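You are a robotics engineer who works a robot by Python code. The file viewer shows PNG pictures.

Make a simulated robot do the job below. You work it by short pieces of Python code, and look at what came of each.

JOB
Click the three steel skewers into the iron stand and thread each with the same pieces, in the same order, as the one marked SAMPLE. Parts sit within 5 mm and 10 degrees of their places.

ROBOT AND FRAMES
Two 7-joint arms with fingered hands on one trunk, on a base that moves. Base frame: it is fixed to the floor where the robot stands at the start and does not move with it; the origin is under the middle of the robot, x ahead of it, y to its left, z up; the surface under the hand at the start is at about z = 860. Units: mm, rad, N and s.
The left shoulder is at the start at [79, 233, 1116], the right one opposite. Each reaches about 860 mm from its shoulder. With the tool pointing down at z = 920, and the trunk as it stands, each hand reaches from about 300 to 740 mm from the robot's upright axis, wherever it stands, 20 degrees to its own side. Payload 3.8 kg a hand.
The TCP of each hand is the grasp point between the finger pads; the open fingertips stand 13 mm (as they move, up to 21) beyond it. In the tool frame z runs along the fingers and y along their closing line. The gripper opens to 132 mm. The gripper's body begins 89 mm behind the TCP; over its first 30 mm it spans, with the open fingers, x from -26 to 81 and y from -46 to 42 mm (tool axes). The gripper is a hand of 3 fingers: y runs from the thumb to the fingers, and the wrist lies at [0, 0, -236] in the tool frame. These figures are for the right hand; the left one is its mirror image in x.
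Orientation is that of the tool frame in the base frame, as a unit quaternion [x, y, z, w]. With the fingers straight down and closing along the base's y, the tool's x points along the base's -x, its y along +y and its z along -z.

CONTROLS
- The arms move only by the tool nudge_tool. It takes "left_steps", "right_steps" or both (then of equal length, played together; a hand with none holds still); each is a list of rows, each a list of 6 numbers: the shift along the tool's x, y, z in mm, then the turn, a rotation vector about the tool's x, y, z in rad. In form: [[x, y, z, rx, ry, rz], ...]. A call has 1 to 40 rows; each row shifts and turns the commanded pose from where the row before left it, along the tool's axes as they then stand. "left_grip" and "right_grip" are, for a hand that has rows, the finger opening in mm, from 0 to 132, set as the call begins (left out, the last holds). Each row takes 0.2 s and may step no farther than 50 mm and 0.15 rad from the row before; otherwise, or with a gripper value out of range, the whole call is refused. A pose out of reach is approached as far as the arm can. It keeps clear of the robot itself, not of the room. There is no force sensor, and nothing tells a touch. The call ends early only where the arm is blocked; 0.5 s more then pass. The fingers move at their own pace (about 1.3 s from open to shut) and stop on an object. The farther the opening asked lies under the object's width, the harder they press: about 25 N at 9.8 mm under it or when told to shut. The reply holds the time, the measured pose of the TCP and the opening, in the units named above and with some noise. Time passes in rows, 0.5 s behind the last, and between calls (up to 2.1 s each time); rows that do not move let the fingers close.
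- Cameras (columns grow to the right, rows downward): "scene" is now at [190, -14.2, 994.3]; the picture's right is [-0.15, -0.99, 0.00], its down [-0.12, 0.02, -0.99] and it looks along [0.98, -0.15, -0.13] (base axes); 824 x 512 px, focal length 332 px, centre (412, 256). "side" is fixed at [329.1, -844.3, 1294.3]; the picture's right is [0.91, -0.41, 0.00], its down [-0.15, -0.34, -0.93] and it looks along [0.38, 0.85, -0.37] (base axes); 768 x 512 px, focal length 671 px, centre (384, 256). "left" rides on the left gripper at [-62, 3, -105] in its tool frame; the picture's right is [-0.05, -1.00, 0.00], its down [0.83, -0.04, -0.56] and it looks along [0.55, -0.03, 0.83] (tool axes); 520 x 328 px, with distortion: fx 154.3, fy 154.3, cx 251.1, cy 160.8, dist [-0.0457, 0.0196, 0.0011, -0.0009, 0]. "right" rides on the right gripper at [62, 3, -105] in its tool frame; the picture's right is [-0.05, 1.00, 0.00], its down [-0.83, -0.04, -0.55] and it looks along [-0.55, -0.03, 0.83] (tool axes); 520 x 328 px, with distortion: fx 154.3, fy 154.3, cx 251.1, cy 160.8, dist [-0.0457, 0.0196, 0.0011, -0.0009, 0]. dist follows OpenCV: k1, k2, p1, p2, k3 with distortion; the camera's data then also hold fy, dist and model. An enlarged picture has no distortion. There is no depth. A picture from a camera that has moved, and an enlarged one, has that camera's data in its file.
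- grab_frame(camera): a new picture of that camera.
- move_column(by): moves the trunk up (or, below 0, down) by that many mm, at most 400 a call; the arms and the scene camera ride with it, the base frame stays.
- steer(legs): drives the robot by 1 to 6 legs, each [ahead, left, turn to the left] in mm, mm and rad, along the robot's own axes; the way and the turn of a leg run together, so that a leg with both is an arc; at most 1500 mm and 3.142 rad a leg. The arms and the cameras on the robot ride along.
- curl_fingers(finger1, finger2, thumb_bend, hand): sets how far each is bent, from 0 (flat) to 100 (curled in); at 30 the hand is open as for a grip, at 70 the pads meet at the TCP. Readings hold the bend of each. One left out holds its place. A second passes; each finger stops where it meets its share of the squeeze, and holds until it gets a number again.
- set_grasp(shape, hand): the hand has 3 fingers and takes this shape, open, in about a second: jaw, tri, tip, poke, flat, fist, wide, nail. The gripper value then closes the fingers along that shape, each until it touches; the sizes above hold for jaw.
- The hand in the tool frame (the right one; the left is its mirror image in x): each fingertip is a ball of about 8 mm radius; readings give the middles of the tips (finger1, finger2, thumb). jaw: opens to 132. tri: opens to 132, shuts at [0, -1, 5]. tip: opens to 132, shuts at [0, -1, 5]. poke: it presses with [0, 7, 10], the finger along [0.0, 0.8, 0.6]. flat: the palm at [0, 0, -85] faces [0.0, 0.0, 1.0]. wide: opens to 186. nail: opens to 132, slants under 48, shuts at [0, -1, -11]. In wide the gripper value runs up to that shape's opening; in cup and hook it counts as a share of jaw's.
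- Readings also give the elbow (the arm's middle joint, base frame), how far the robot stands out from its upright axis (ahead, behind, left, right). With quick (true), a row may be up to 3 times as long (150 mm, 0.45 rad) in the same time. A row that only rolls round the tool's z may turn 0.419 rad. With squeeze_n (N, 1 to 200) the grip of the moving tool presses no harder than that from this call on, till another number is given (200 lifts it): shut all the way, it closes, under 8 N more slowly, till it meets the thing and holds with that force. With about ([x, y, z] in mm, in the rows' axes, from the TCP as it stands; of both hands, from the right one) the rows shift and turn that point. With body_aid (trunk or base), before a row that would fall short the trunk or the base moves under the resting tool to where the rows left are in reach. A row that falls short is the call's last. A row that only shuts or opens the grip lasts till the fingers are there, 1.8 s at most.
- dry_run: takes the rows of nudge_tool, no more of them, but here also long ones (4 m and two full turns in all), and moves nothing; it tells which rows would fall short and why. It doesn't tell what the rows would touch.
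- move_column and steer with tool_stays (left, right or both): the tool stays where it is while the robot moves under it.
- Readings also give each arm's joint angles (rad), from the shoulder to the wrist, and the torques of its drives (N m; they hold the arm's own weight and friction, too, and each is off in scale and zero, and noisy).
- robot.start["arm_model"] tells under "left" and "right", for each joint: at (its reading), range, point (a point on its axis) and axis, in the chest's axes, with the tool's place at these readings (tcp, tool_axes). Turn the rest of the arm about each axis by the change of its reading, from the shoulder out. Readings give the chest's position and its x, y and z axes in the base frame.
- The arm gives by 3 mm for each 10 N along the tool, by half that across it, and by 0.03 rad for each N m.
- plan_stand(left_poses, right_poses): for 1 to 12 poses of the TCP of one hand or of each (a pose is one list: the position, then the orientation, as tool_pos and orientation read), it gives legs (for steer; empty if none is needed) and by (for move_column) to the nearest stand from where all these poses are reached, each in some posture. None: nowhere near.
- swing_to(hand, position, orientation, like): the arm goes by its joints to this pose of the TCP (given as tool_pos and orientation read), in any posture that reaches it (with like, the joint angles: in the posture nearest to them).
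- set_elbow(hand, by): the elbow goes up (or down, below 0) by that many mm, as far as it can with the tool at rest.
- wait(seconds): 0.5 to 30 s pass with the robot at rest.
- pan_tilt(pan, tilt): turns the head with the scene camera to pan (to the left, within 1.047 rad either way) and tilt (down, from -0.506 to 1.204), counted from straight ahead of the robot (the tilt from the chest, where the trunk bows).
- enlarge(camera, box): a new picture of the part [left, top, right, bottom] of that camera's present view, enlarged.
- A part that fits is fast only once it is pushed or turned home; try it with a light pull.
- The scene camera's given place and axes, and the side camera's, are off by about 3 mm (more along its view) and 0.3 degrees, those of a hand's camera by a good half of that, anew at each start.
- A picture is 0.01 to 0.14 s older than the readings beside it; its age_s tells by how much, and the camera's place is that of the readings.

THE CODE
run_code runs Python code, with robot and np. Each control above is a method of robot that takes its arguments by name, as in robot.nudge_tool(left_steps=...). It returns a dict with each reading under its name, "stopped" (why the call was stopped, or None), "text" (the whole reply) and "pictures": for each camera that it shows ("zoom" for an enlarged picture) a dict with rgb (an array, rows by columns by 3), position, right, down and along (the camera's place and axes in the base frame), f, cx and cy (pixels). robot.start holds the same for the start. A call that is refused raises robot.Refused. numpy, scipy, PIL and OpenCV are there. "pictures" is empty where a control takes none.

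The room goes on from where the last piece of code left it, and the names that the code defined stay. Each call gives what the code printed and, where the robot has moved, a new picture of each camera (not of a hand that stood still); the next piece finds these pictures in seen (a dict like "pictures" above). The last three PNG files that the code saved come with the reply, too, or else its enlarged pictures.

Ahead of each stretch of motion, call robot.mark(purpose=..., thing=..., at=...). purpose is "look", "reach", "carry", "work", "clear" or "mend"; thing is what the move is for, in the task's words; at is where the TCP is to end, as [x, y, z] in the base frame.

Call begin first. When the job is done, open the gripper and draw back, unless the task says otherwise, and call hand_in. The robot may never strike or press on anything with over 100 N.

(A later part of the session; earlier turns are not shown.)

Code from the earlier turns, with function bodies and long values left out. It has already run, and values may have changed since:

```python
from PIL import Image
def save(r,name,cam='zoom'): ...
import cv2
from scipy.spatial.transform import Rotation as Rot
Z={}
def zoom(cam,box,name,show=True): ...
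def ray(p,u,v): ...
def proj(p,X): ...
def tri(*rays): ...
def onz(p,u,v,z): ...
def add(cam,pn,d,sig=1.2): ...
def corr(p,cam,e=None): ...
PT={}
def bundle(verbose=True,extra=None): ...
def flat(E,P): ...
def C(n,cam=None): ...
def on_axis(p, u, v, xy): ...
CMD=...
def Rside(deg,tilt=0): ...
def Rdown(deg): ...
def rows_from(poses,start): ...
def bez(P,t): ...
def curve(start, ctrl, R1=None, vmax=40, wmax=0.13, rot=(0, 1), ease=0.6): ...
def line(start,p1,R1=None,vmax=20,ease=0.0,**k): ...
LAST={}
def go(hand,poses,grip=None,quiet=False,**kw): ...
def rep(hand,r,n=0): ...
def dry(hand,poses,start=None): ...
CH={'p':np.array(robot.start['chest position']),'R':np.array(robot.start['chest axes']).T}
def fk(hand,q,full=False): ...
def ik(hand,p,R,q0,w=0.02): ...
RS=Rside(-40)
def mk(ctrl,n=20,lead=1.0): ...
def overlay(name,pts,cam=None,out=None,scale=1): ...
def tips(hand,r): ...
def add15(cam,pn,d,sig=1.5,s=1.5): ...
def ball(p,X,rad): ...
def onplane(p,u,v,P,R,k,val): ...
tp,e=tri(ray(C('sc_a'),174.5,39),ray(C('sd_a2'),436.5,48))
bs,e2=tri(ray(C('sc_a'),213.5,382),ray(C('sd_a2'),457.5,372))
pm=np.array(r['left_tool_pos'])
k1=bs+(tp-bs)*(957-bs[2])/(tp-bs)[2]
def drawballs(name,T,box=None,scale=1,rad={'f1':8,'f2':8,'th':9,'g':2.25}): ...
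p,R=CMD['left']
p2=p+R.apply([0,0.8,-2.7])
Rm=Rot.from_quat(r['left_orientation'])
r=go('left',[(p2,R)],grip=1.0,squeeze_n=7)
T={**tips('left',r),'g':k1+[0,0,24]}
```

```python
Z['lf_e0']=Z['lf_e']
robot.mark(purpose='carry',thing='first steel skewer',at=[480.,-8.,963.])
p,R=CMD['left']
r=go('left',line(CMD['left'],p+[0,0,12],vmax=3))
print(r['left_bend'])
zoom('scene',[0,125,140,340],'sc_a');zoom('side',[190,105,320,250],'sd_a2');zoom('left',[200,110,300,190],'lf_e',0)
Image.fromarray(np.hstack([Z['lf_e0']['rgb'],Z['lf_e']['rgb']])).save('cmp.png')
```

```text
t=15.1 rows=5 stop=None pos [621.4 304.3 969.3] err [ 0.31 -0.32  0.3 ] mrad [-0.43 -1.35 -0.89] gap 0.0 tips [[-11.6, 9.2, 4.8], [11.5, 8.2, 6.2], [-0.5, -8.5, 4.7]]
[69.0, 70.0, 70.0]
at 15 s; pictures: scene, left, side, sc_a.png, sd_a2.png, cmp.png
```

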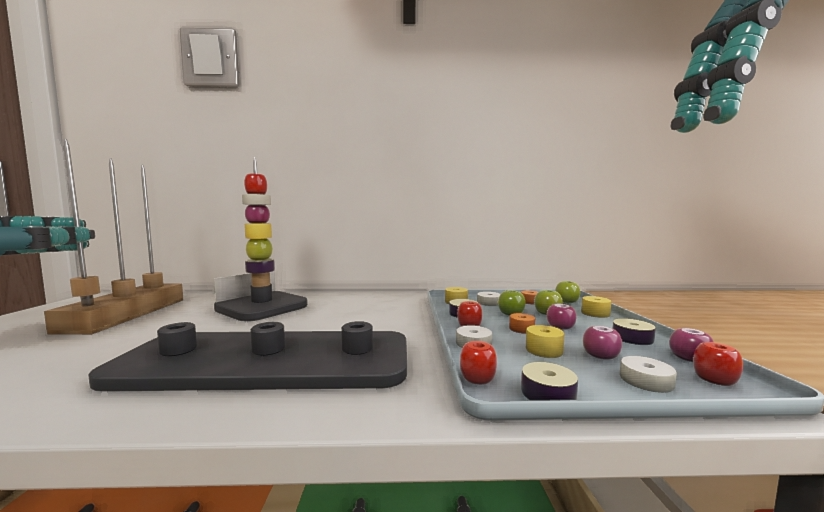

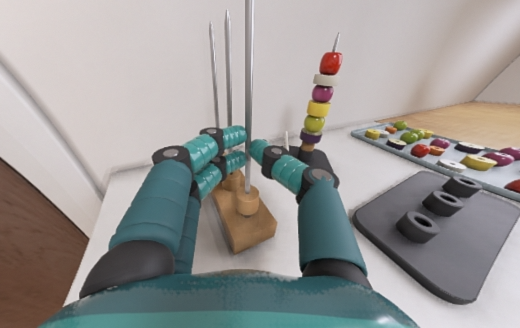

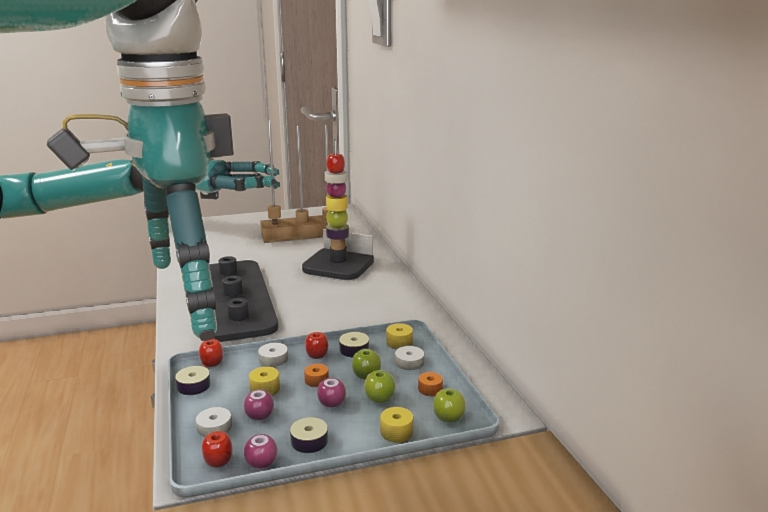

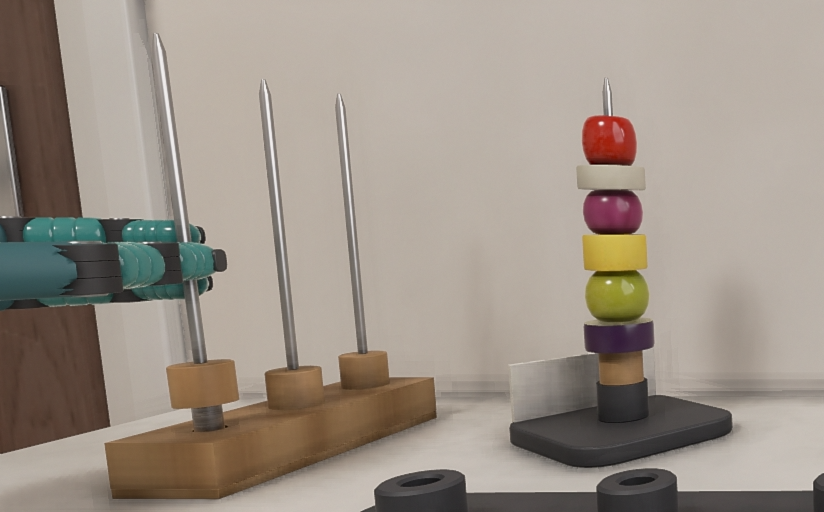

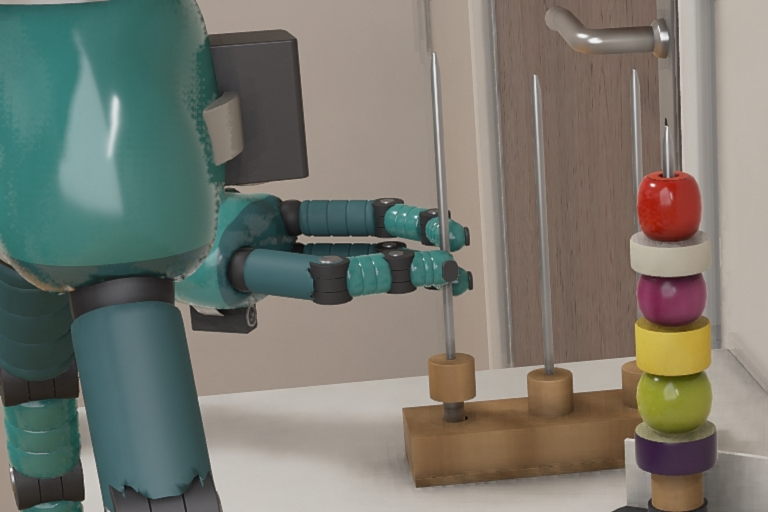

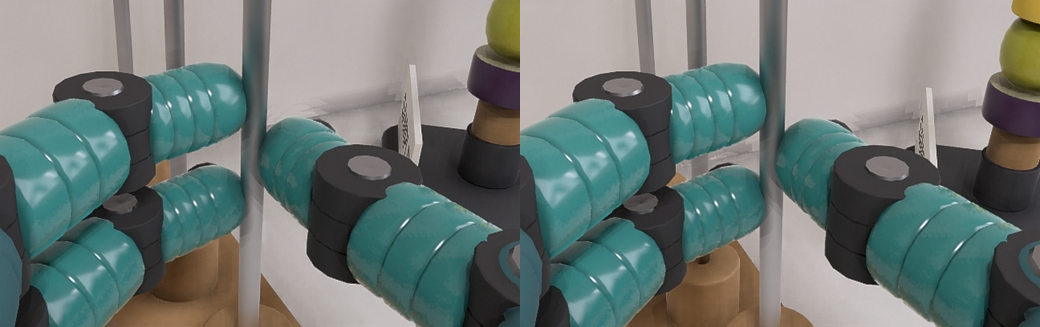

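```python
def sk(tipsc,tipsd,bsc,bsd,a='sc_a',b='sd_a2'):
    tp,e=tri(ray(C(a),*tipsc),ray(C(b),*tipsd));bs,e2=tri(ray(C(a),*bsc),ray(C(b),*bsd))
    r=LAST['r'];Rm=Rot.from_quat(r['left_orientation']);pm=np.array(r['left_tool_pos'])
    ax=(tp-bs)/np.linalg.norm(tp-bs);t=Rm.inv().apply(tp-pm);b_=Rm.inv().apply(bs-pm)
    print('tip',tp,'base',bs,'len',np.linalg.norm(tp-bs).round(1),'axis mrad',ax[:2]*1000,'| tool: base',b_,'at x=0',b_+(t-b_)*(-b_[0])/(t-b_)[0],e[0],e2[0])
    return tp,bs
sk((156,34),(434.5,52),(200,362),(451.5,358))
a=zoom('scene',[50,205,120,310],'sc_c',0)['rgb'];b=zoom('side',[245,155,305,230],'sd_c',0)['rgb']
robot.wait(seconds=3)
a2=zoom('scene',[50,205,120,310],'sc_c',0)['rgb'];b2=zoom('side',[245,155,305,230],'sd_c',0)['rgb']
Image.fromarray(np.hstack([a[:,250:600],a2[:,250:600],b[:,250:550],b2[:,250:550]])).save('cmp.png')
d=np.hstack([np.abs(a.astype(int)-a2)[:,250:600],np.abs(b.astype(int)-b2)[:,250:550]])
Image.fromarray(np.clip(d*4,0,255).astype(np.uint8)).save('dif.png')
```

```text
tip [ 625.97  307.89 1076.74] base [622.78 303.41 920.93] len 155.9 axis mrad [20.47 28.74] | tool: base [48.37  0.04  1.58] at x=0 [0.   1.77 1.65] 0.19413526447946836 0.5538456059315665
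at 18 s; pictures: scene, left, side, cmp.png, dif.png
```

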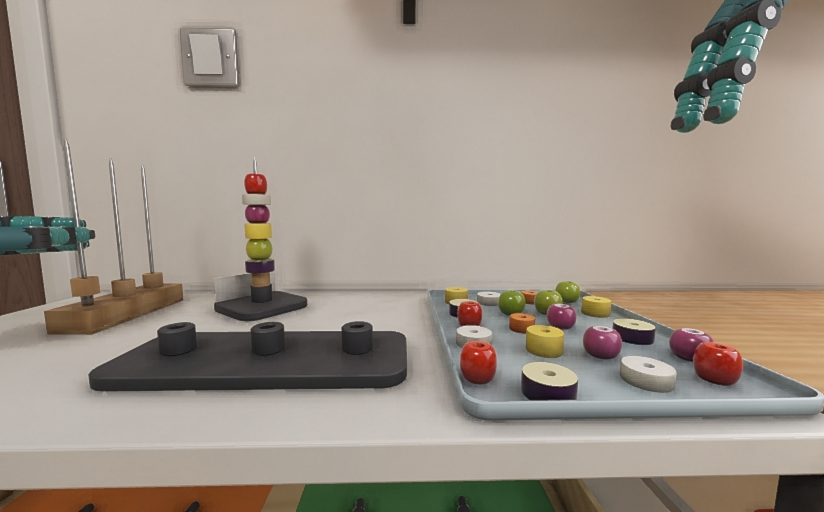

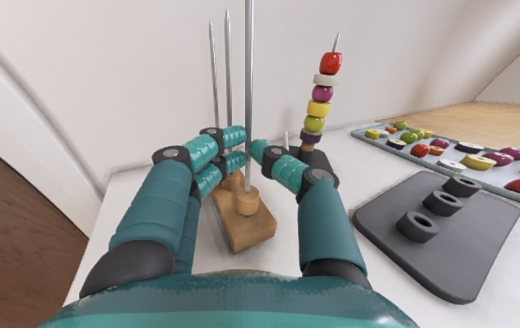

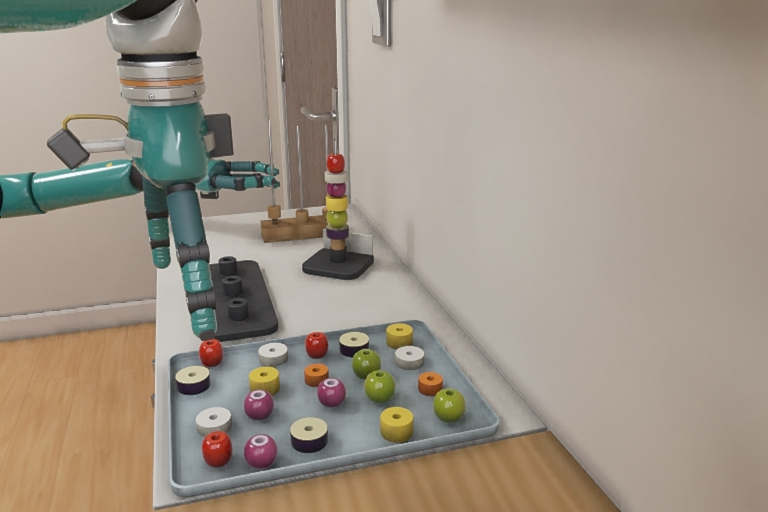

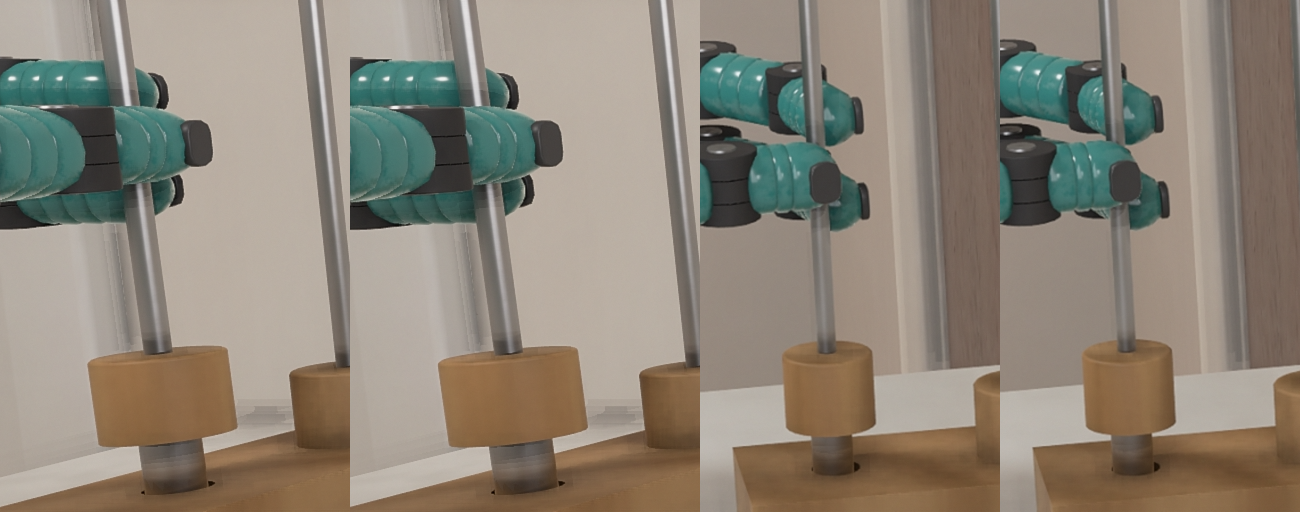

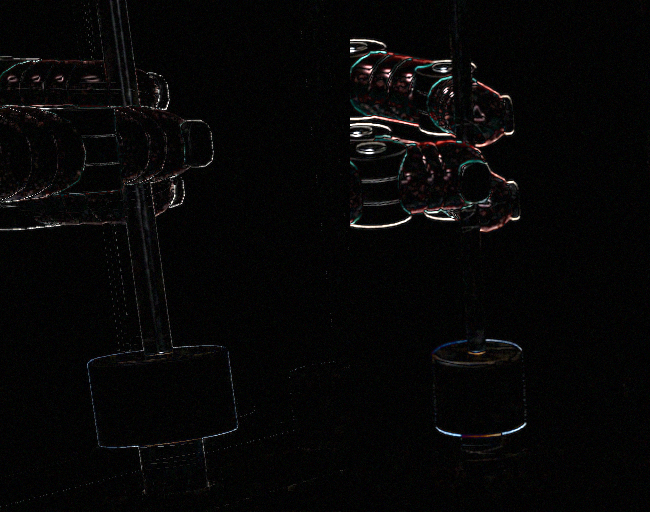

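```python
r=LAST['r'];Rm=Rot.from_quat(r['left_orientation']);pm=np.array(r['left_tool_pos'])
tp,bs=np.array([625.97,307.89,1076.74]),np.array([622.78,303.41,920.93])
AX=Rm.inv().apply((tp-bs)/np.linalg.norm(tp-bs));BS=Rm.inv().apply(bs-pm)
def upright(R,ax):
    a=R.apply(ax);v=np.cross(a,[0,0,1]);return Rot.from_rotvec(v/np.linalg.norm(v)*np.arcsin(np.linalg.norm(v)))*R
def pose_for(base,R): return np.array(base)-R.apply(BS)
R3=upright(RS,AX);hov=pose_for(PT['s3']+[0,0,20+22+12],R3)
p,R=CMD['left']
path=line(CMD['left'],p+[0,0,16],vmax=8)
path+=curve(path[-1],[p+[0,0,55],p+[-60,-60,50],hov+[20,60,25],hov],R3,vmax=35)
print(len(path),hov,[q[0].round().tolist() for q in path])
d=dry('left',path+[(hov-[0,0,60],R3)]);print(d['text'])
if 'every row' in d['text']:
    robot.mark(purpose='carry',thing='first steel skewer',at=[float(v) for v in hov-[0,0,34]])
    r=go('left',path)
    print(r['left_joint angles'],r['left_elbow'],r['chest position'])
    zoom('scene',[290,70,420,360],'sc_a');zoom('side',[170,150,300,330],'sd_a2');zoom('scene',[310,275,400,345],'sc_b')
```

```text
17 [480.45 -11.39 996.54] [[621.0, 305.0, 974.0], [621.0, 305.0, 980.0], [621.0, 305.0, 985.0], [618.0, 301.0, 997.0], [608.0, 288.0, 1007.0], [596.0, 269.0, 1013.0], [582.0, 244.0, 1016.0], [569.0, 217.0, 1017.0], [555.0, 188.0, 1017.0], [542.0, 157.0, 1017.0], [529.0, 126.0, 1016.0], [517.0, 96.0, 1014.0], [507.0, 67.0, 1012.0], [498.0, 41.0, 1008.0], [490.0, 19.0, 1005.0], [484.0, 1.0, 1001.0], [480.0, -11.0, 997.0]]
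every row is in reach
left fingertips at the last pose, as now bent (base frame): [[489.0, -8.0, 949.0], [490.0, -8.0, 925.0], [477.0, -20.0, 936.0]]
t=22.0 rows=17 stop=None pos [480.1 -12.5 998. ] err [-0.35 -1.11  1.46] mrad [-2.41 -1.07 -0.42] gap 0.0 tips [[-11.6, 9.2, 4.8], [11.5, 8.2, 6.2], [-0.4, -8.6, 5.0]]
[1.63, 1.072, -1.553, 2.461, -0.499, -1.119, -2.929] [337.3, 429.4, 1072.9] [32.5, -0.7, 1101.0]
at 22 s; pictures: scene, left, side, sc_a.png, sd_a2.png, sc_b.png
```

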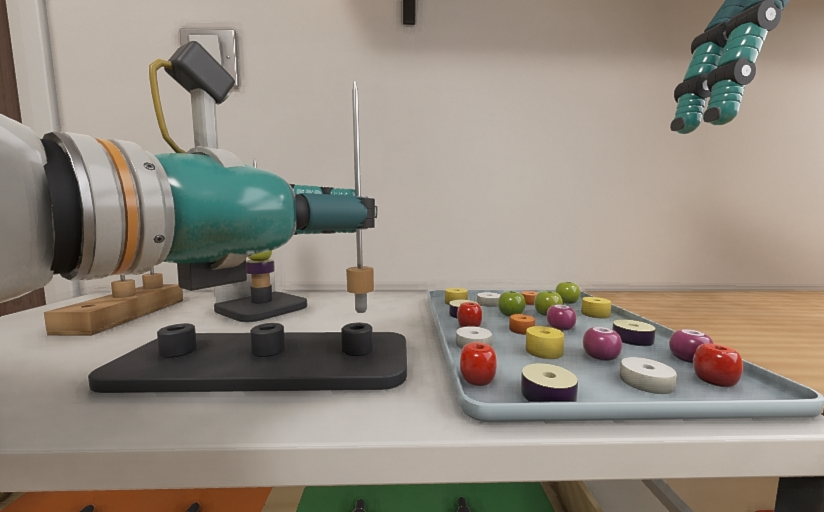

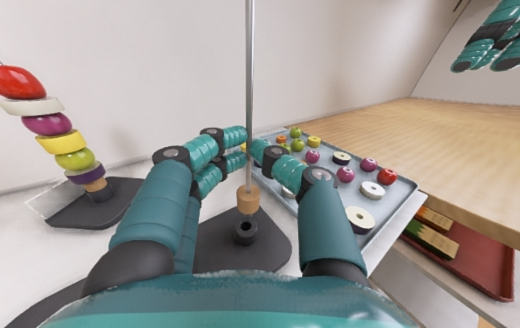

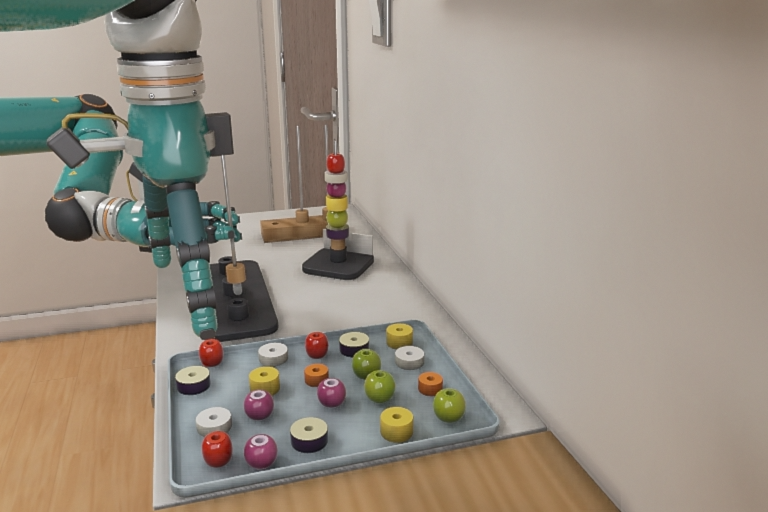

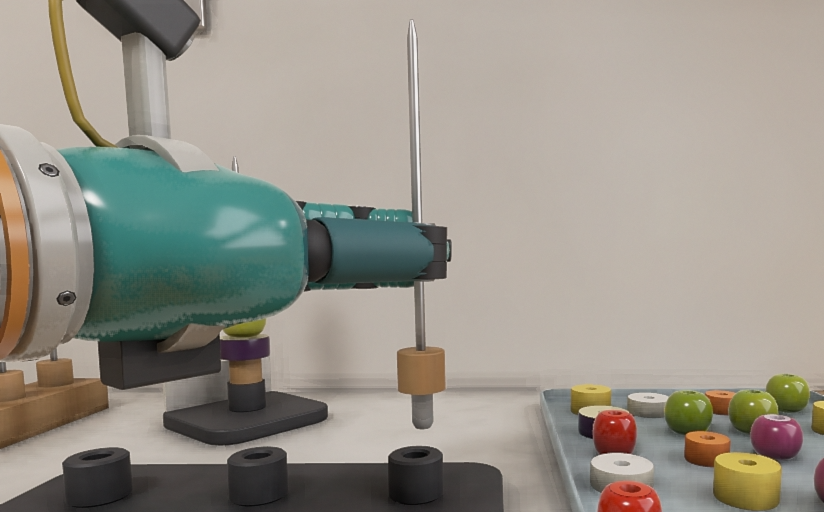

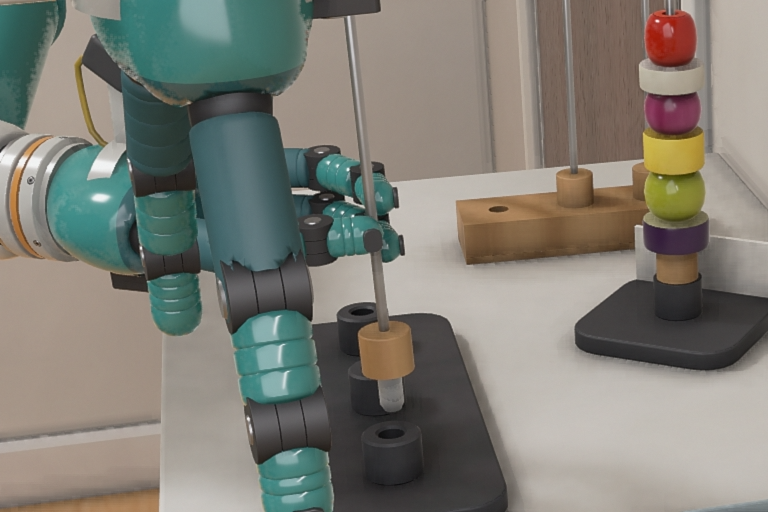

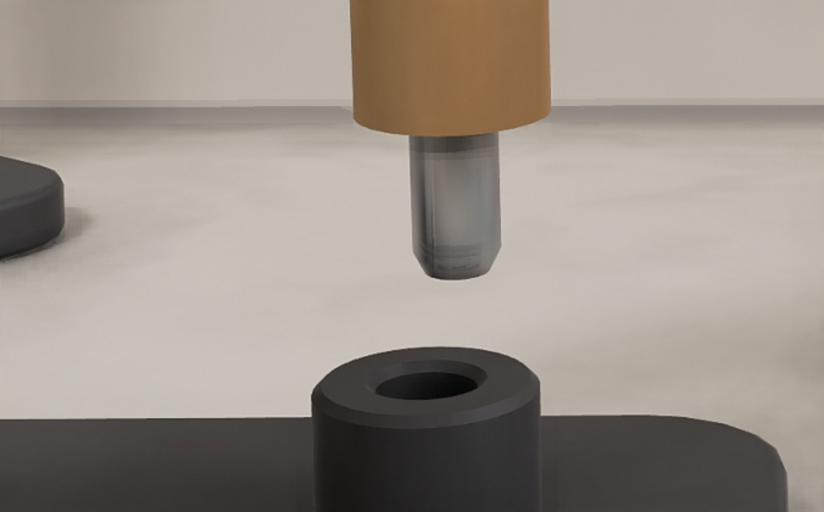

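```python
zoom('side',[205,255,270,325],'sd_b')
zoom('left',[215,175,280,255],'lf_b')
```

```text
at 22 s; pictures: sd_b.png, lf_b.png
```

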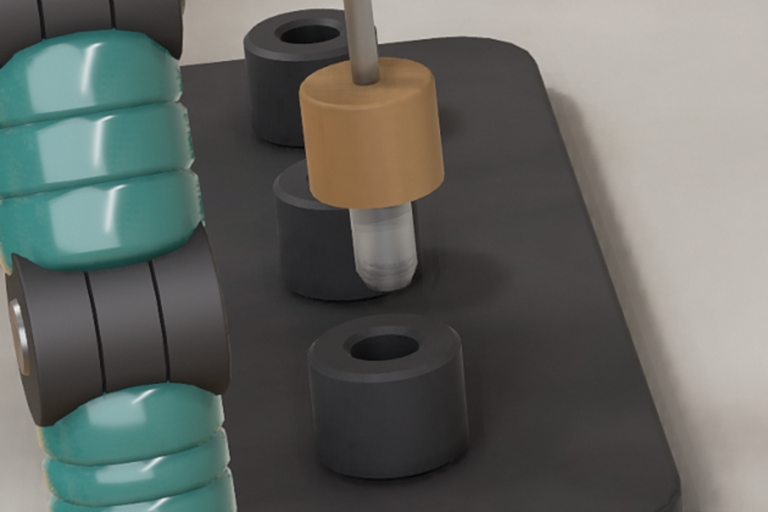

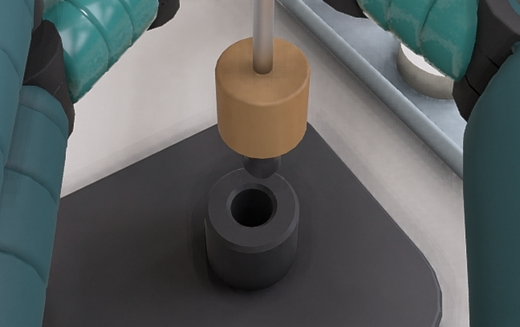

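```python
def plane_line(p1,a1,b1,p2,a2,b2):
    # 3D line from two image lines
    n=[];c=[]
    for p,a,b in((p1,a1,b1),(p2,a2,b2)):
        o,d=ray(p,*a);_,e=ray(p,*b);m=np.cross(d,e);m/=np.linalg.norm(m);n.append(m);c.append(m@o)
    return lambda z: np.linalg.solve(np.array(n+[[0,0,1]]),c+[z])
sock,e=tri(ray(C('sc_b'),426.5,380),ray(C('sd_b'),384.5,343));print('sock',sock,e,PT['s3'])
peg,e=tri(ray(C('sc_b'),457.5,272),ray(C('sd_b'),387.5,281));print('peg',peg,e)
L=plane_line(C('sc_a'),(412,25),(420.5,348),C('sd_a2'),(351,20),(384,328))
for z in(1100,950,908,894):print(L(z))
tp=tri(ray(C('sc_a'),412,19),(L(1100),(L(1100)-L(900))/np.linalg.norm(L(1100)-L(900))))[0];print('tip',tp)
bs=tri(ray(C('sc_a'),420.5,350),ray(C('sd_b'),366,80))[0];print('base',bs)
print('hand cam: sock',proj(C('lf_b'),sock),'peg',proj(C('lf_b'),peg),'base',proj(C('lf_b'),bs))
```

```text
sock [482.91 -10.83 894.28] [0.05423988263909526, 0.05423988263914512] [482.85 -11.09 894.2 ]
peg [483.74 -14.7  908.02] [0.4616200853946079, 0.4616200853945802]
[ 482.08  -12.86 1100.  ]
[483.49 -14.28 950.  ]
[483.89 -14.68 908.  ]
[484.02 -14.81 894.  ]
tip [ 482.03  -12.85 1105.22]
base [483.47 -14.17 948.21]
hand cam: sock [255.43 205.46] peg [264.31 166.66] base [264.86  65.81]
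at 22 s; pictures: none, as the robot has not moved
```

```python
def correct(hand,pt,ax,target):
    # commanded pose that brings measured point pt to target and measured axis ax upright
    p,R=CMD[hand];v=np.cross(ax/np.linalg.norm(ax),[0,0,1]);D=Rot.from_rotvec(v)
    return np.array(target)+D.apply(p-pt),D*R
p1,R1=correct('left',peg,L(1100)-L(900),sock+[0,0,3])
r=go('left',curve(CMD['left'],[p1+[0,0,7],p1],R1,vmax=5))
zoom('scene',[290,70,420,360],'sc_a',0);zoom('side',[170,150,300,330],'sd_a2',0);zoom('scene',[310,275,400,345],'sc_b');zoom('side',[205,255,270,325],'sd_b')
```

```text
t=23.0 rows=3 stop=None pos [479.6  -7.7 987.4] err [-0.85  0.66  1.56] mrad [-4.02 -1.36  1.14] gap 0.0 tips [[-11.6, 9.2, 4.8], [11.5, 8.2, 6.2], [-0.4, -8.6, 5.0]]
at 23 s; pictures: scene, left, side, sc_b.png, sd_b.png
```

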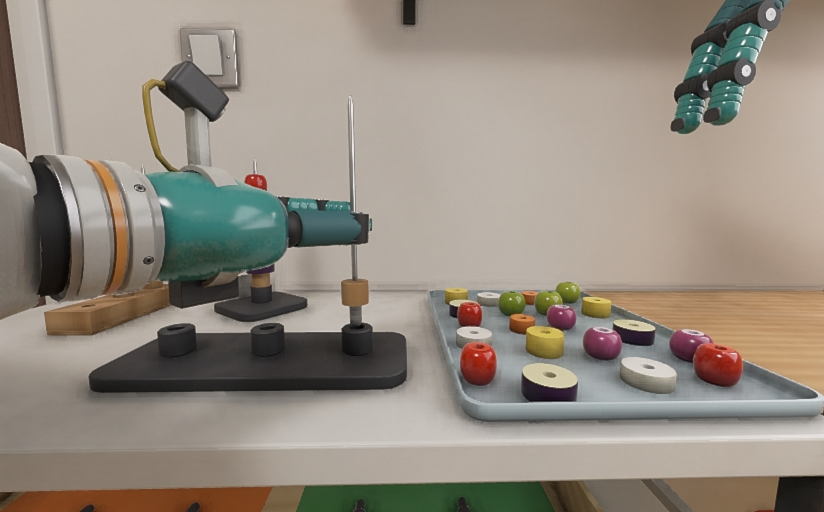

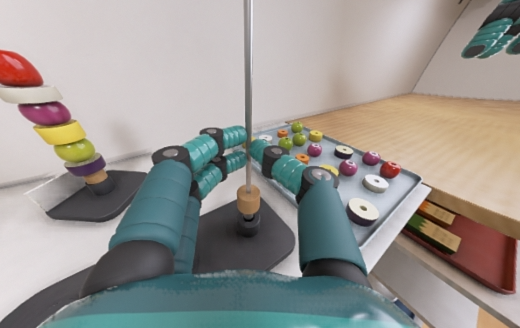

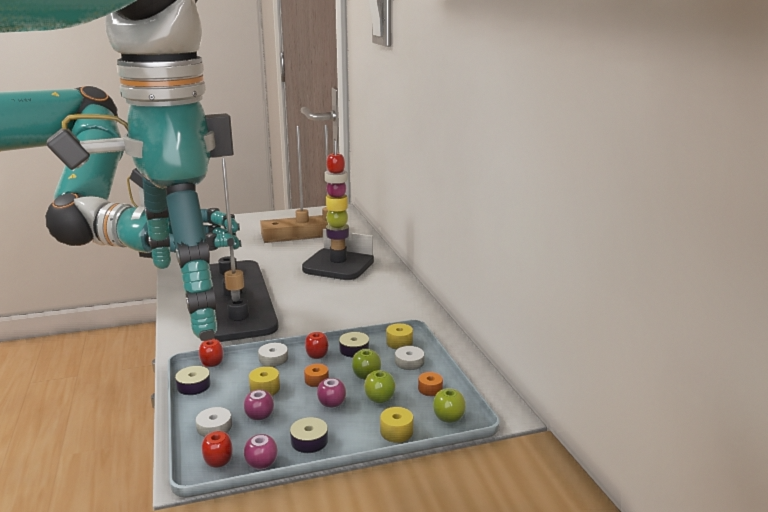

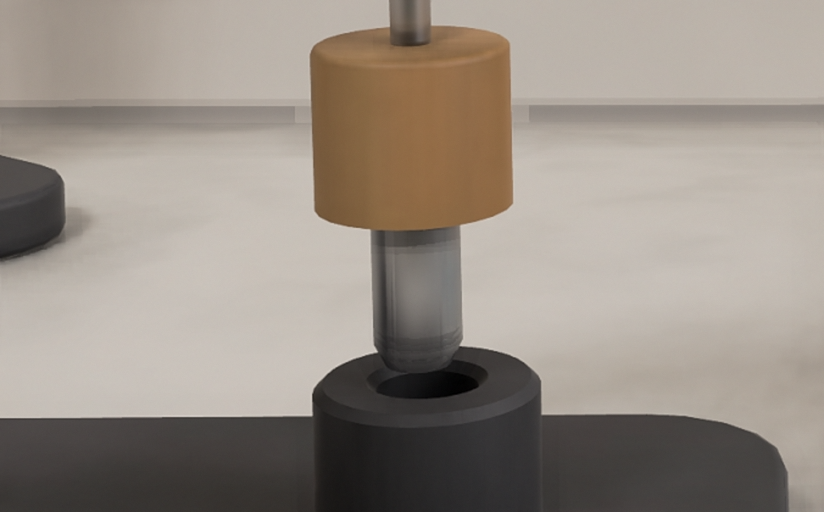

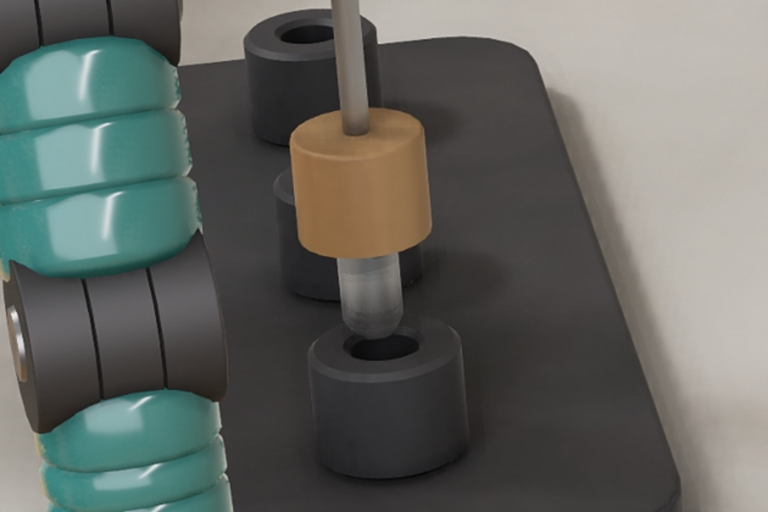

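```python
sock=tri(ray(C('sc_b'),427,379),ray(C('sd_b'),384.5,343))[0]
peg=tri(ray(C('sc_b'),418.5,364),ray(C('sd_b'),374,328))[0];print(sock,peg)
p,R=CMD['left'];dxy=np.r_[(sock-peg)[:2],0]*0.9
robot.mark(purpose='work',thing='first steel skewer',at=[float(v) for v in p+dxy-[0,0,24]])
path=[(p+dxy-[0,0,1],R)];path+=line(path[-1],p+dxy-[0,0,24],vmax=4)
r=go('left',path);print(r['left_joint torques'],r['left_bend'])
zoom('scene',[290,70,420,360],'sc_a');zoom('side',[170,150,300,330],'sd_a2',0);zoom('scene',[310,275,400,345],'sc_b');zoom('side',[205,255,270,325],'sd_b')
```

```text
[482.9  -10.89 894.29] [481.38  -9.84 896.98]
t=24.9 rows=7 stop=None pos [480.4  -8.1 964.3] err [-1.41  1.21  2.46] mrad [-5.44 -5.29 -2.09] gap 0.0 tips [[-11.6, 9.2, 4.8], [11.5, 8.2, 6.2], [-0.4, -8.6, 5.0]]
[9.22, 4.47, 5.28, 2.11, -0.01, -0.71, -0.02] [69.0, 70.0, 70.0]
at 25 s; pictures: scene, left, side, sc_a.png, sc_b.png, sd_b.png
```

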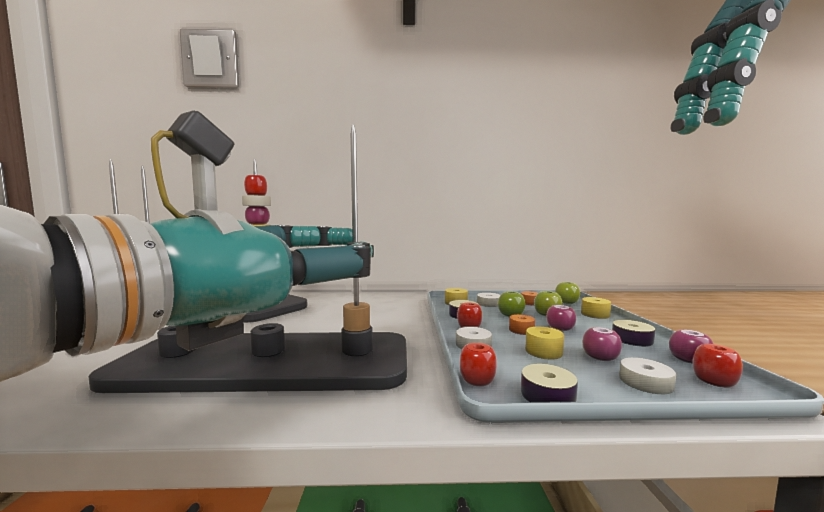

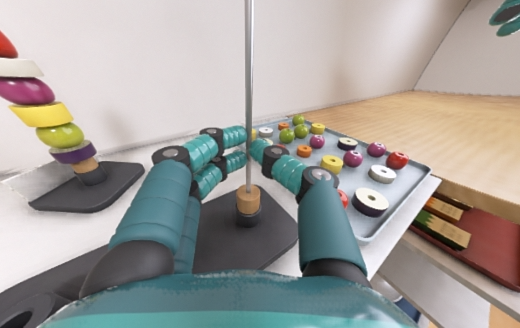

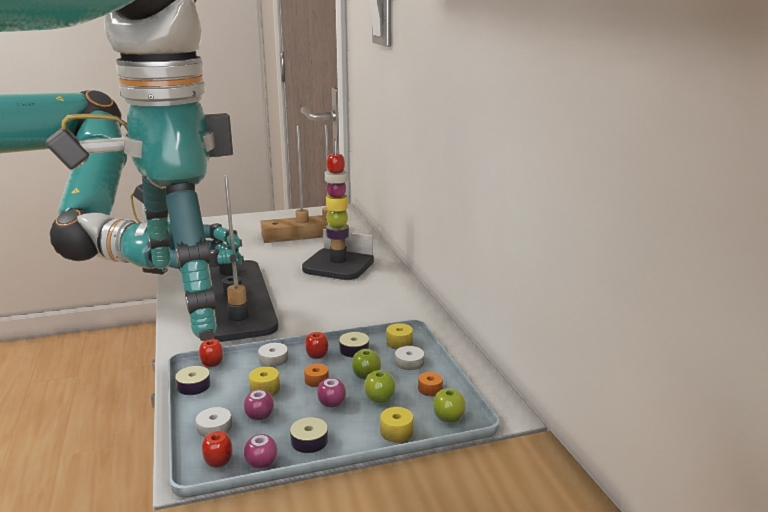

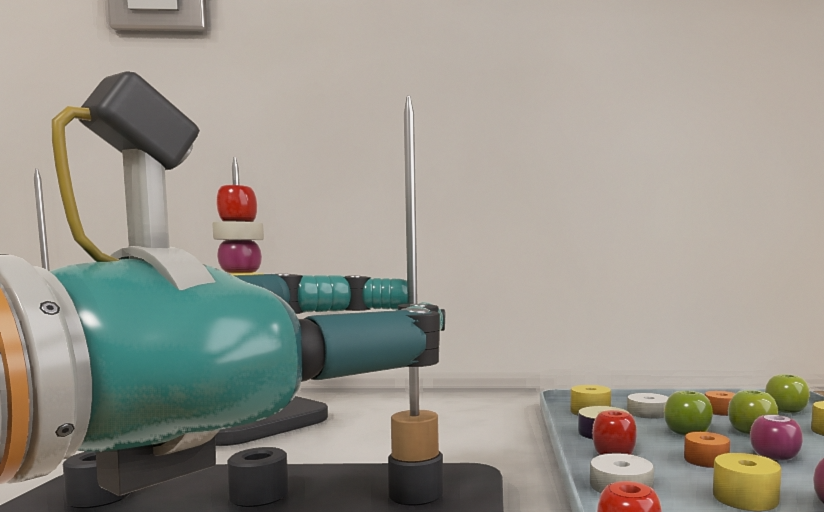

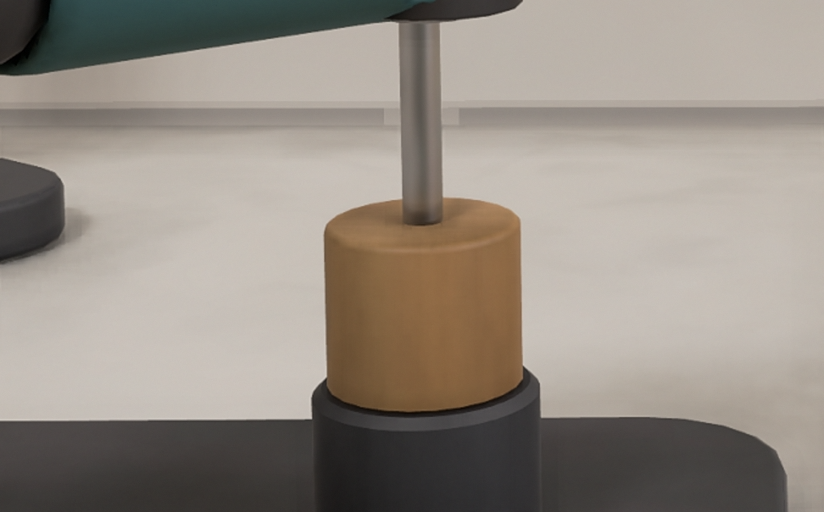

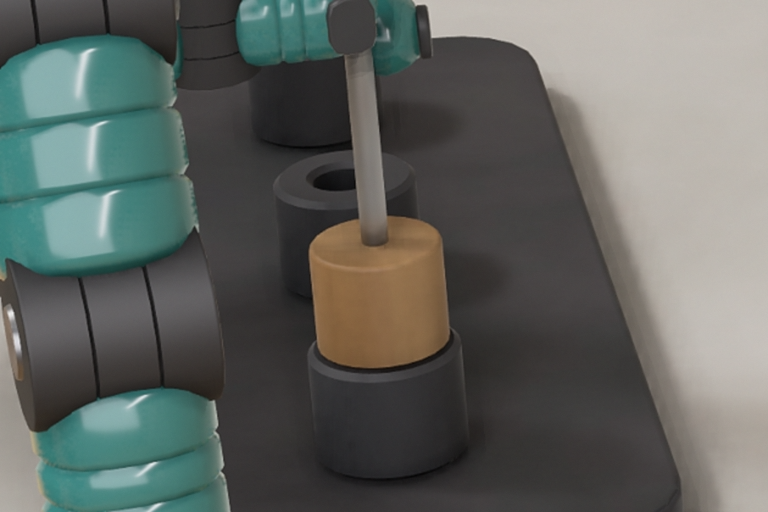

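```python
bs=tri(ray(C('sc_b'),422,220),ray(C('sd_b'),374.5,241))[0];print('base',bs)
p,R=CMD['left'];R2=Rot.from_rotvec([0.004,0.005,0])*R
r=go('left',line(CMD['left'],p+[1.0,-0.9,-6],R2,vmax=2.2));print(r['left_joint torques'],r['left_bend'])
zoom('scene',[290,70,420,360],'sc_a',0);zoom('side',[170,150,300,330],'sd_a2',0);zoom('scene',[310,275,400,345],'sc_b');zoom('side',[205,255,270,325],'sd_b');zoom('left',[200,110,300,230],'lf_b')
```

```text
base [482.85 -10.82 915.03]
t=25.7 rows=3 stop=None pos [481.1 -10.1 961.2] err [-1.71  0.11  5.36] mrad [ -4.59 -13.56  -2.61] gap 0.0 tips [[-11.6, 9.2, 4.8], [11.5, 8.2, 6.2], [0.0, -9.4, 4.2]]
[7.17, 3.03, 1.73, 0.66, 0.82, 0.43, -0.02] [69.0, 70.0, 70.0]
at 26 s; pictures: scene, side, sc_b.png, sd_b.png, lf_b.png
```

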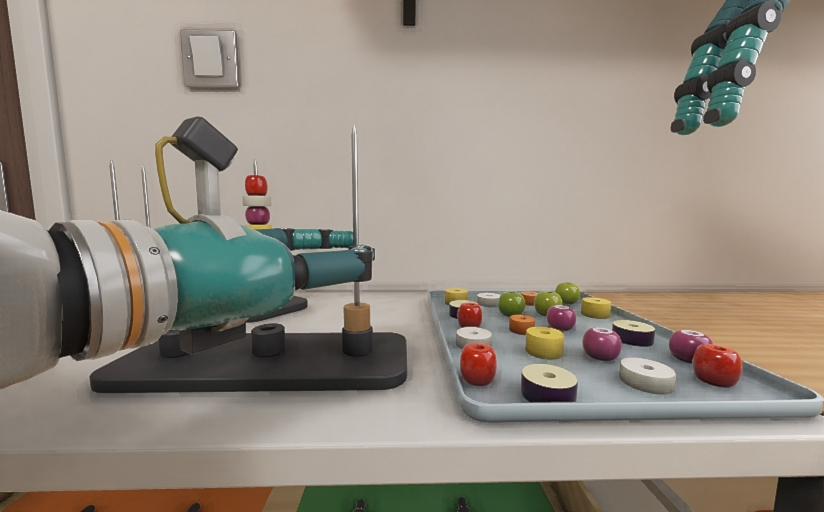

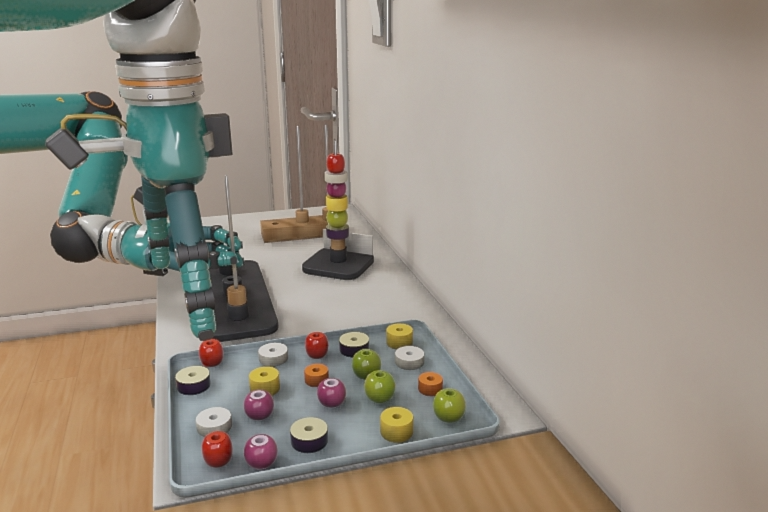

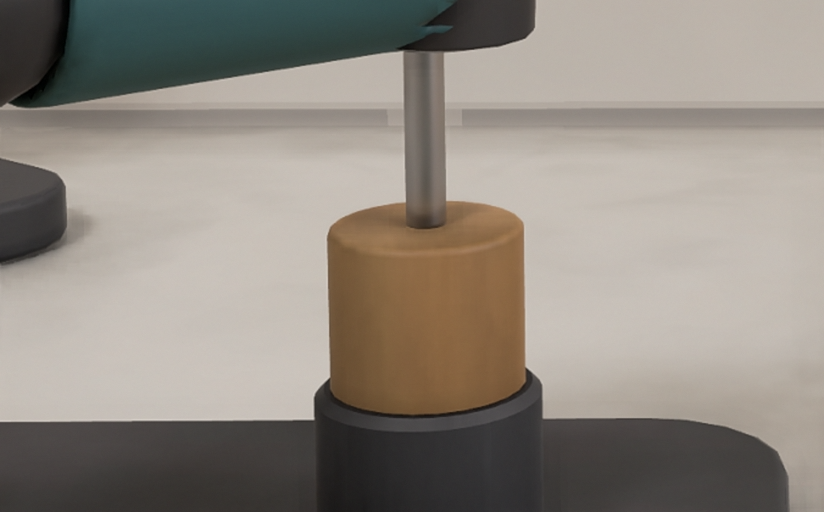

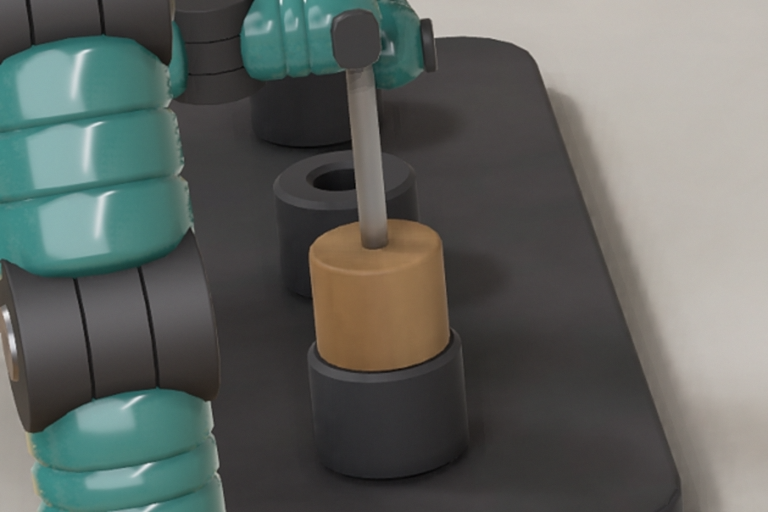

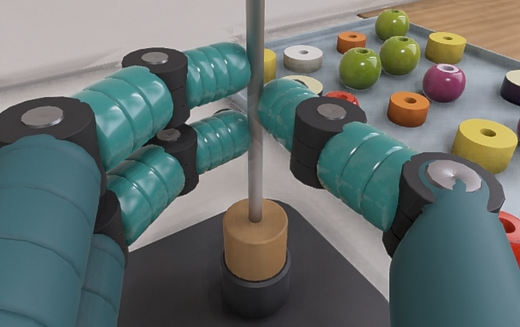

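```python
def force(hand,r,tau0):
    CH['p']=np.array(r['chest position']);CH['R']=np.array(r['chest axes']).T
    p,R,J,A=fk(hand,r[hand+'_joint angles'],True)
    Jv=np.array([np.cross(A[i],(p-J[i])/1000) for i in range(7)])
    w=np.array([1,1,1,1.5,4,4,4.])
    d=np.array(r[hand+'_joint torques'])-tau0
    return np.linalg.lstsq(Jv*w[:,None],d*w,rcond=None)[0]
tau0=np.array([9.22,4.47,5.28,2.11,-0.01,-0.71,-0.02]);print('pressing force',force('left',r,tau0))
Z['sc_b0']=Z['sc_b'];Z['sd_b0']=Z['sd_b']
p,R=CMD['left']
r=go('left',line(CMD['left'],p+[0,0,10],vmax=3.4));print(force('left',r,tau0))
zoom('scene',[310,275,400,345],'sc_b');zoom('side',[205,255,270,325],'sd_b')
```

```text
pressing force [ 2.78 -5.3  -6.49]
t=26.6 rows=3 stop=None pos [481.5  -9.8 963.6] err [-1.31  0.41 -2.24] mrad [ 3.36  0.1  -1.81] gap 0.0 tips [[-11.6, 9.2, 4.8], [11.5, 8.2, 6.2], [0.0, -9.4, 4.2]]
[ 3.51 -2.48  6.18]
at 27 s; pictures: scene, left, side, sc_b.png, sd_b.png
```

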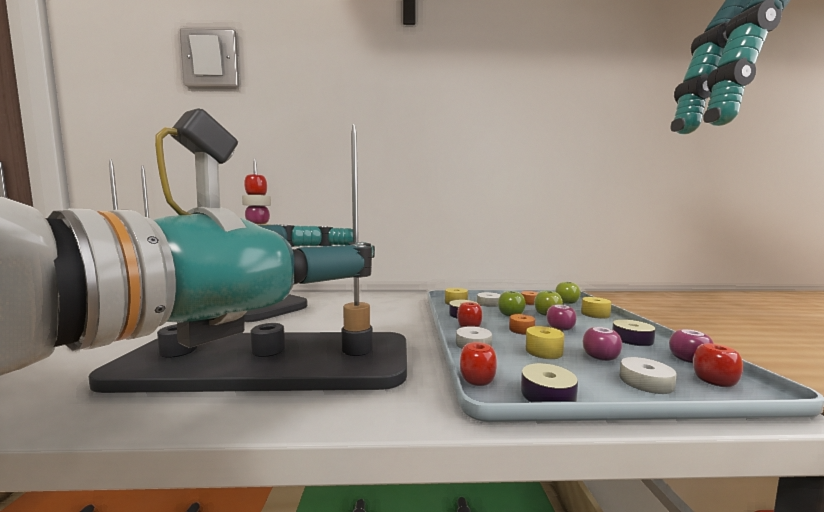

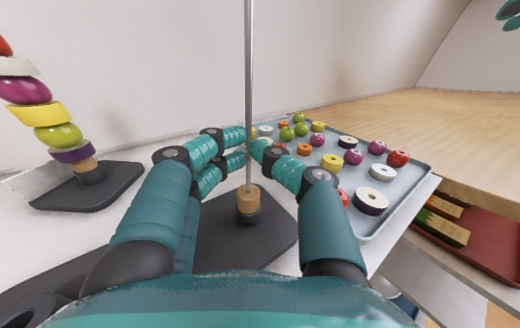

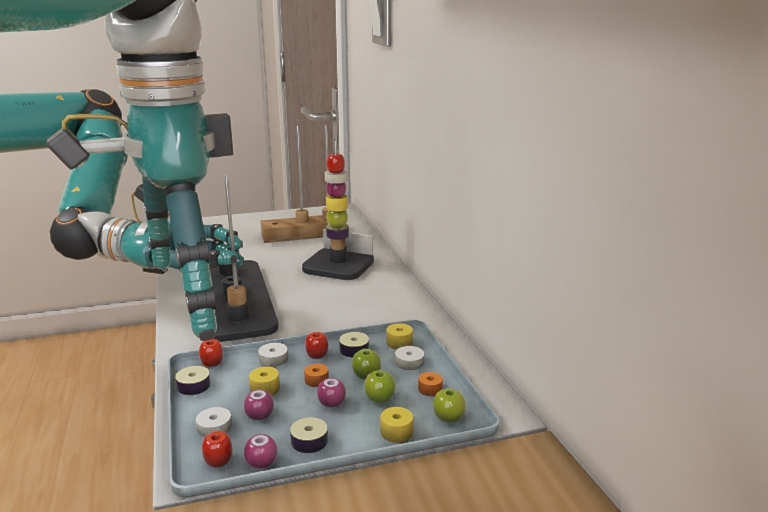

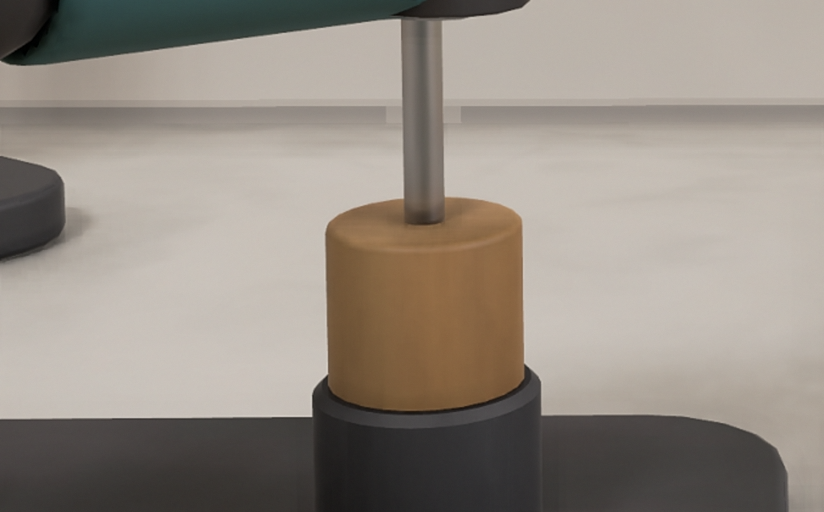

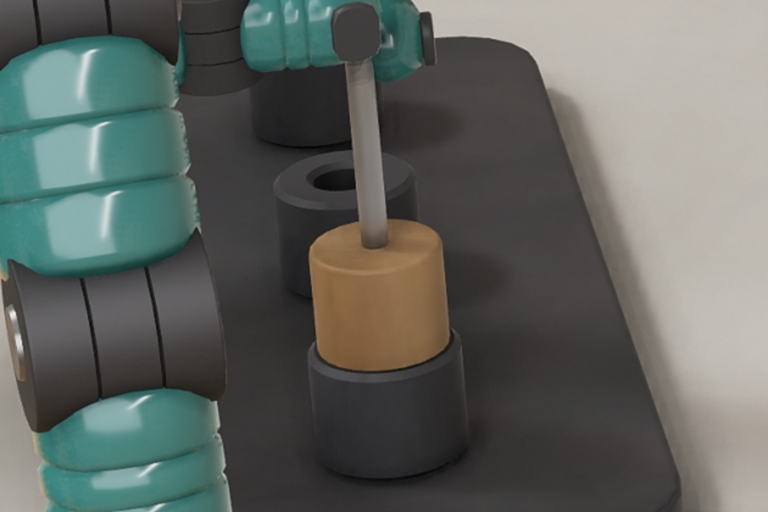

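```python
print(r['left_joint torques'])
p,R=CMD['left']
r=go('left',line(CMD['left'],p+[0,0,5],vmax=3.4));print(force('left',r,tau0),r['left_joint torques'])
zoom('scene',[310,275,400,345],'sc_b');zoom('side',[205,255,270,325],'sd_b')
```

```text
[13.76, 5.24, 9.5, 2.18, -0.92, -1.3, -0.06]
t=27.1 rows=2 stop=None pos [483.1  -9.3 971.4] err [0.29 0.91 0.56] mrad [ 1.43 -5.28  0.73] gap 0.0 tips [[-11.6, 9.2, 4.8], [11.5, 8.2, 6.2], [0.0, -9.4, 4.2]]
[ 0.55 -2.97  2.62] [12.09, 4.73, 7.16, 2.87, -0.49, -0.38, -0.03]
at 27 s; pictures: scene, left, side, sc_b.png, sd_b.png
```

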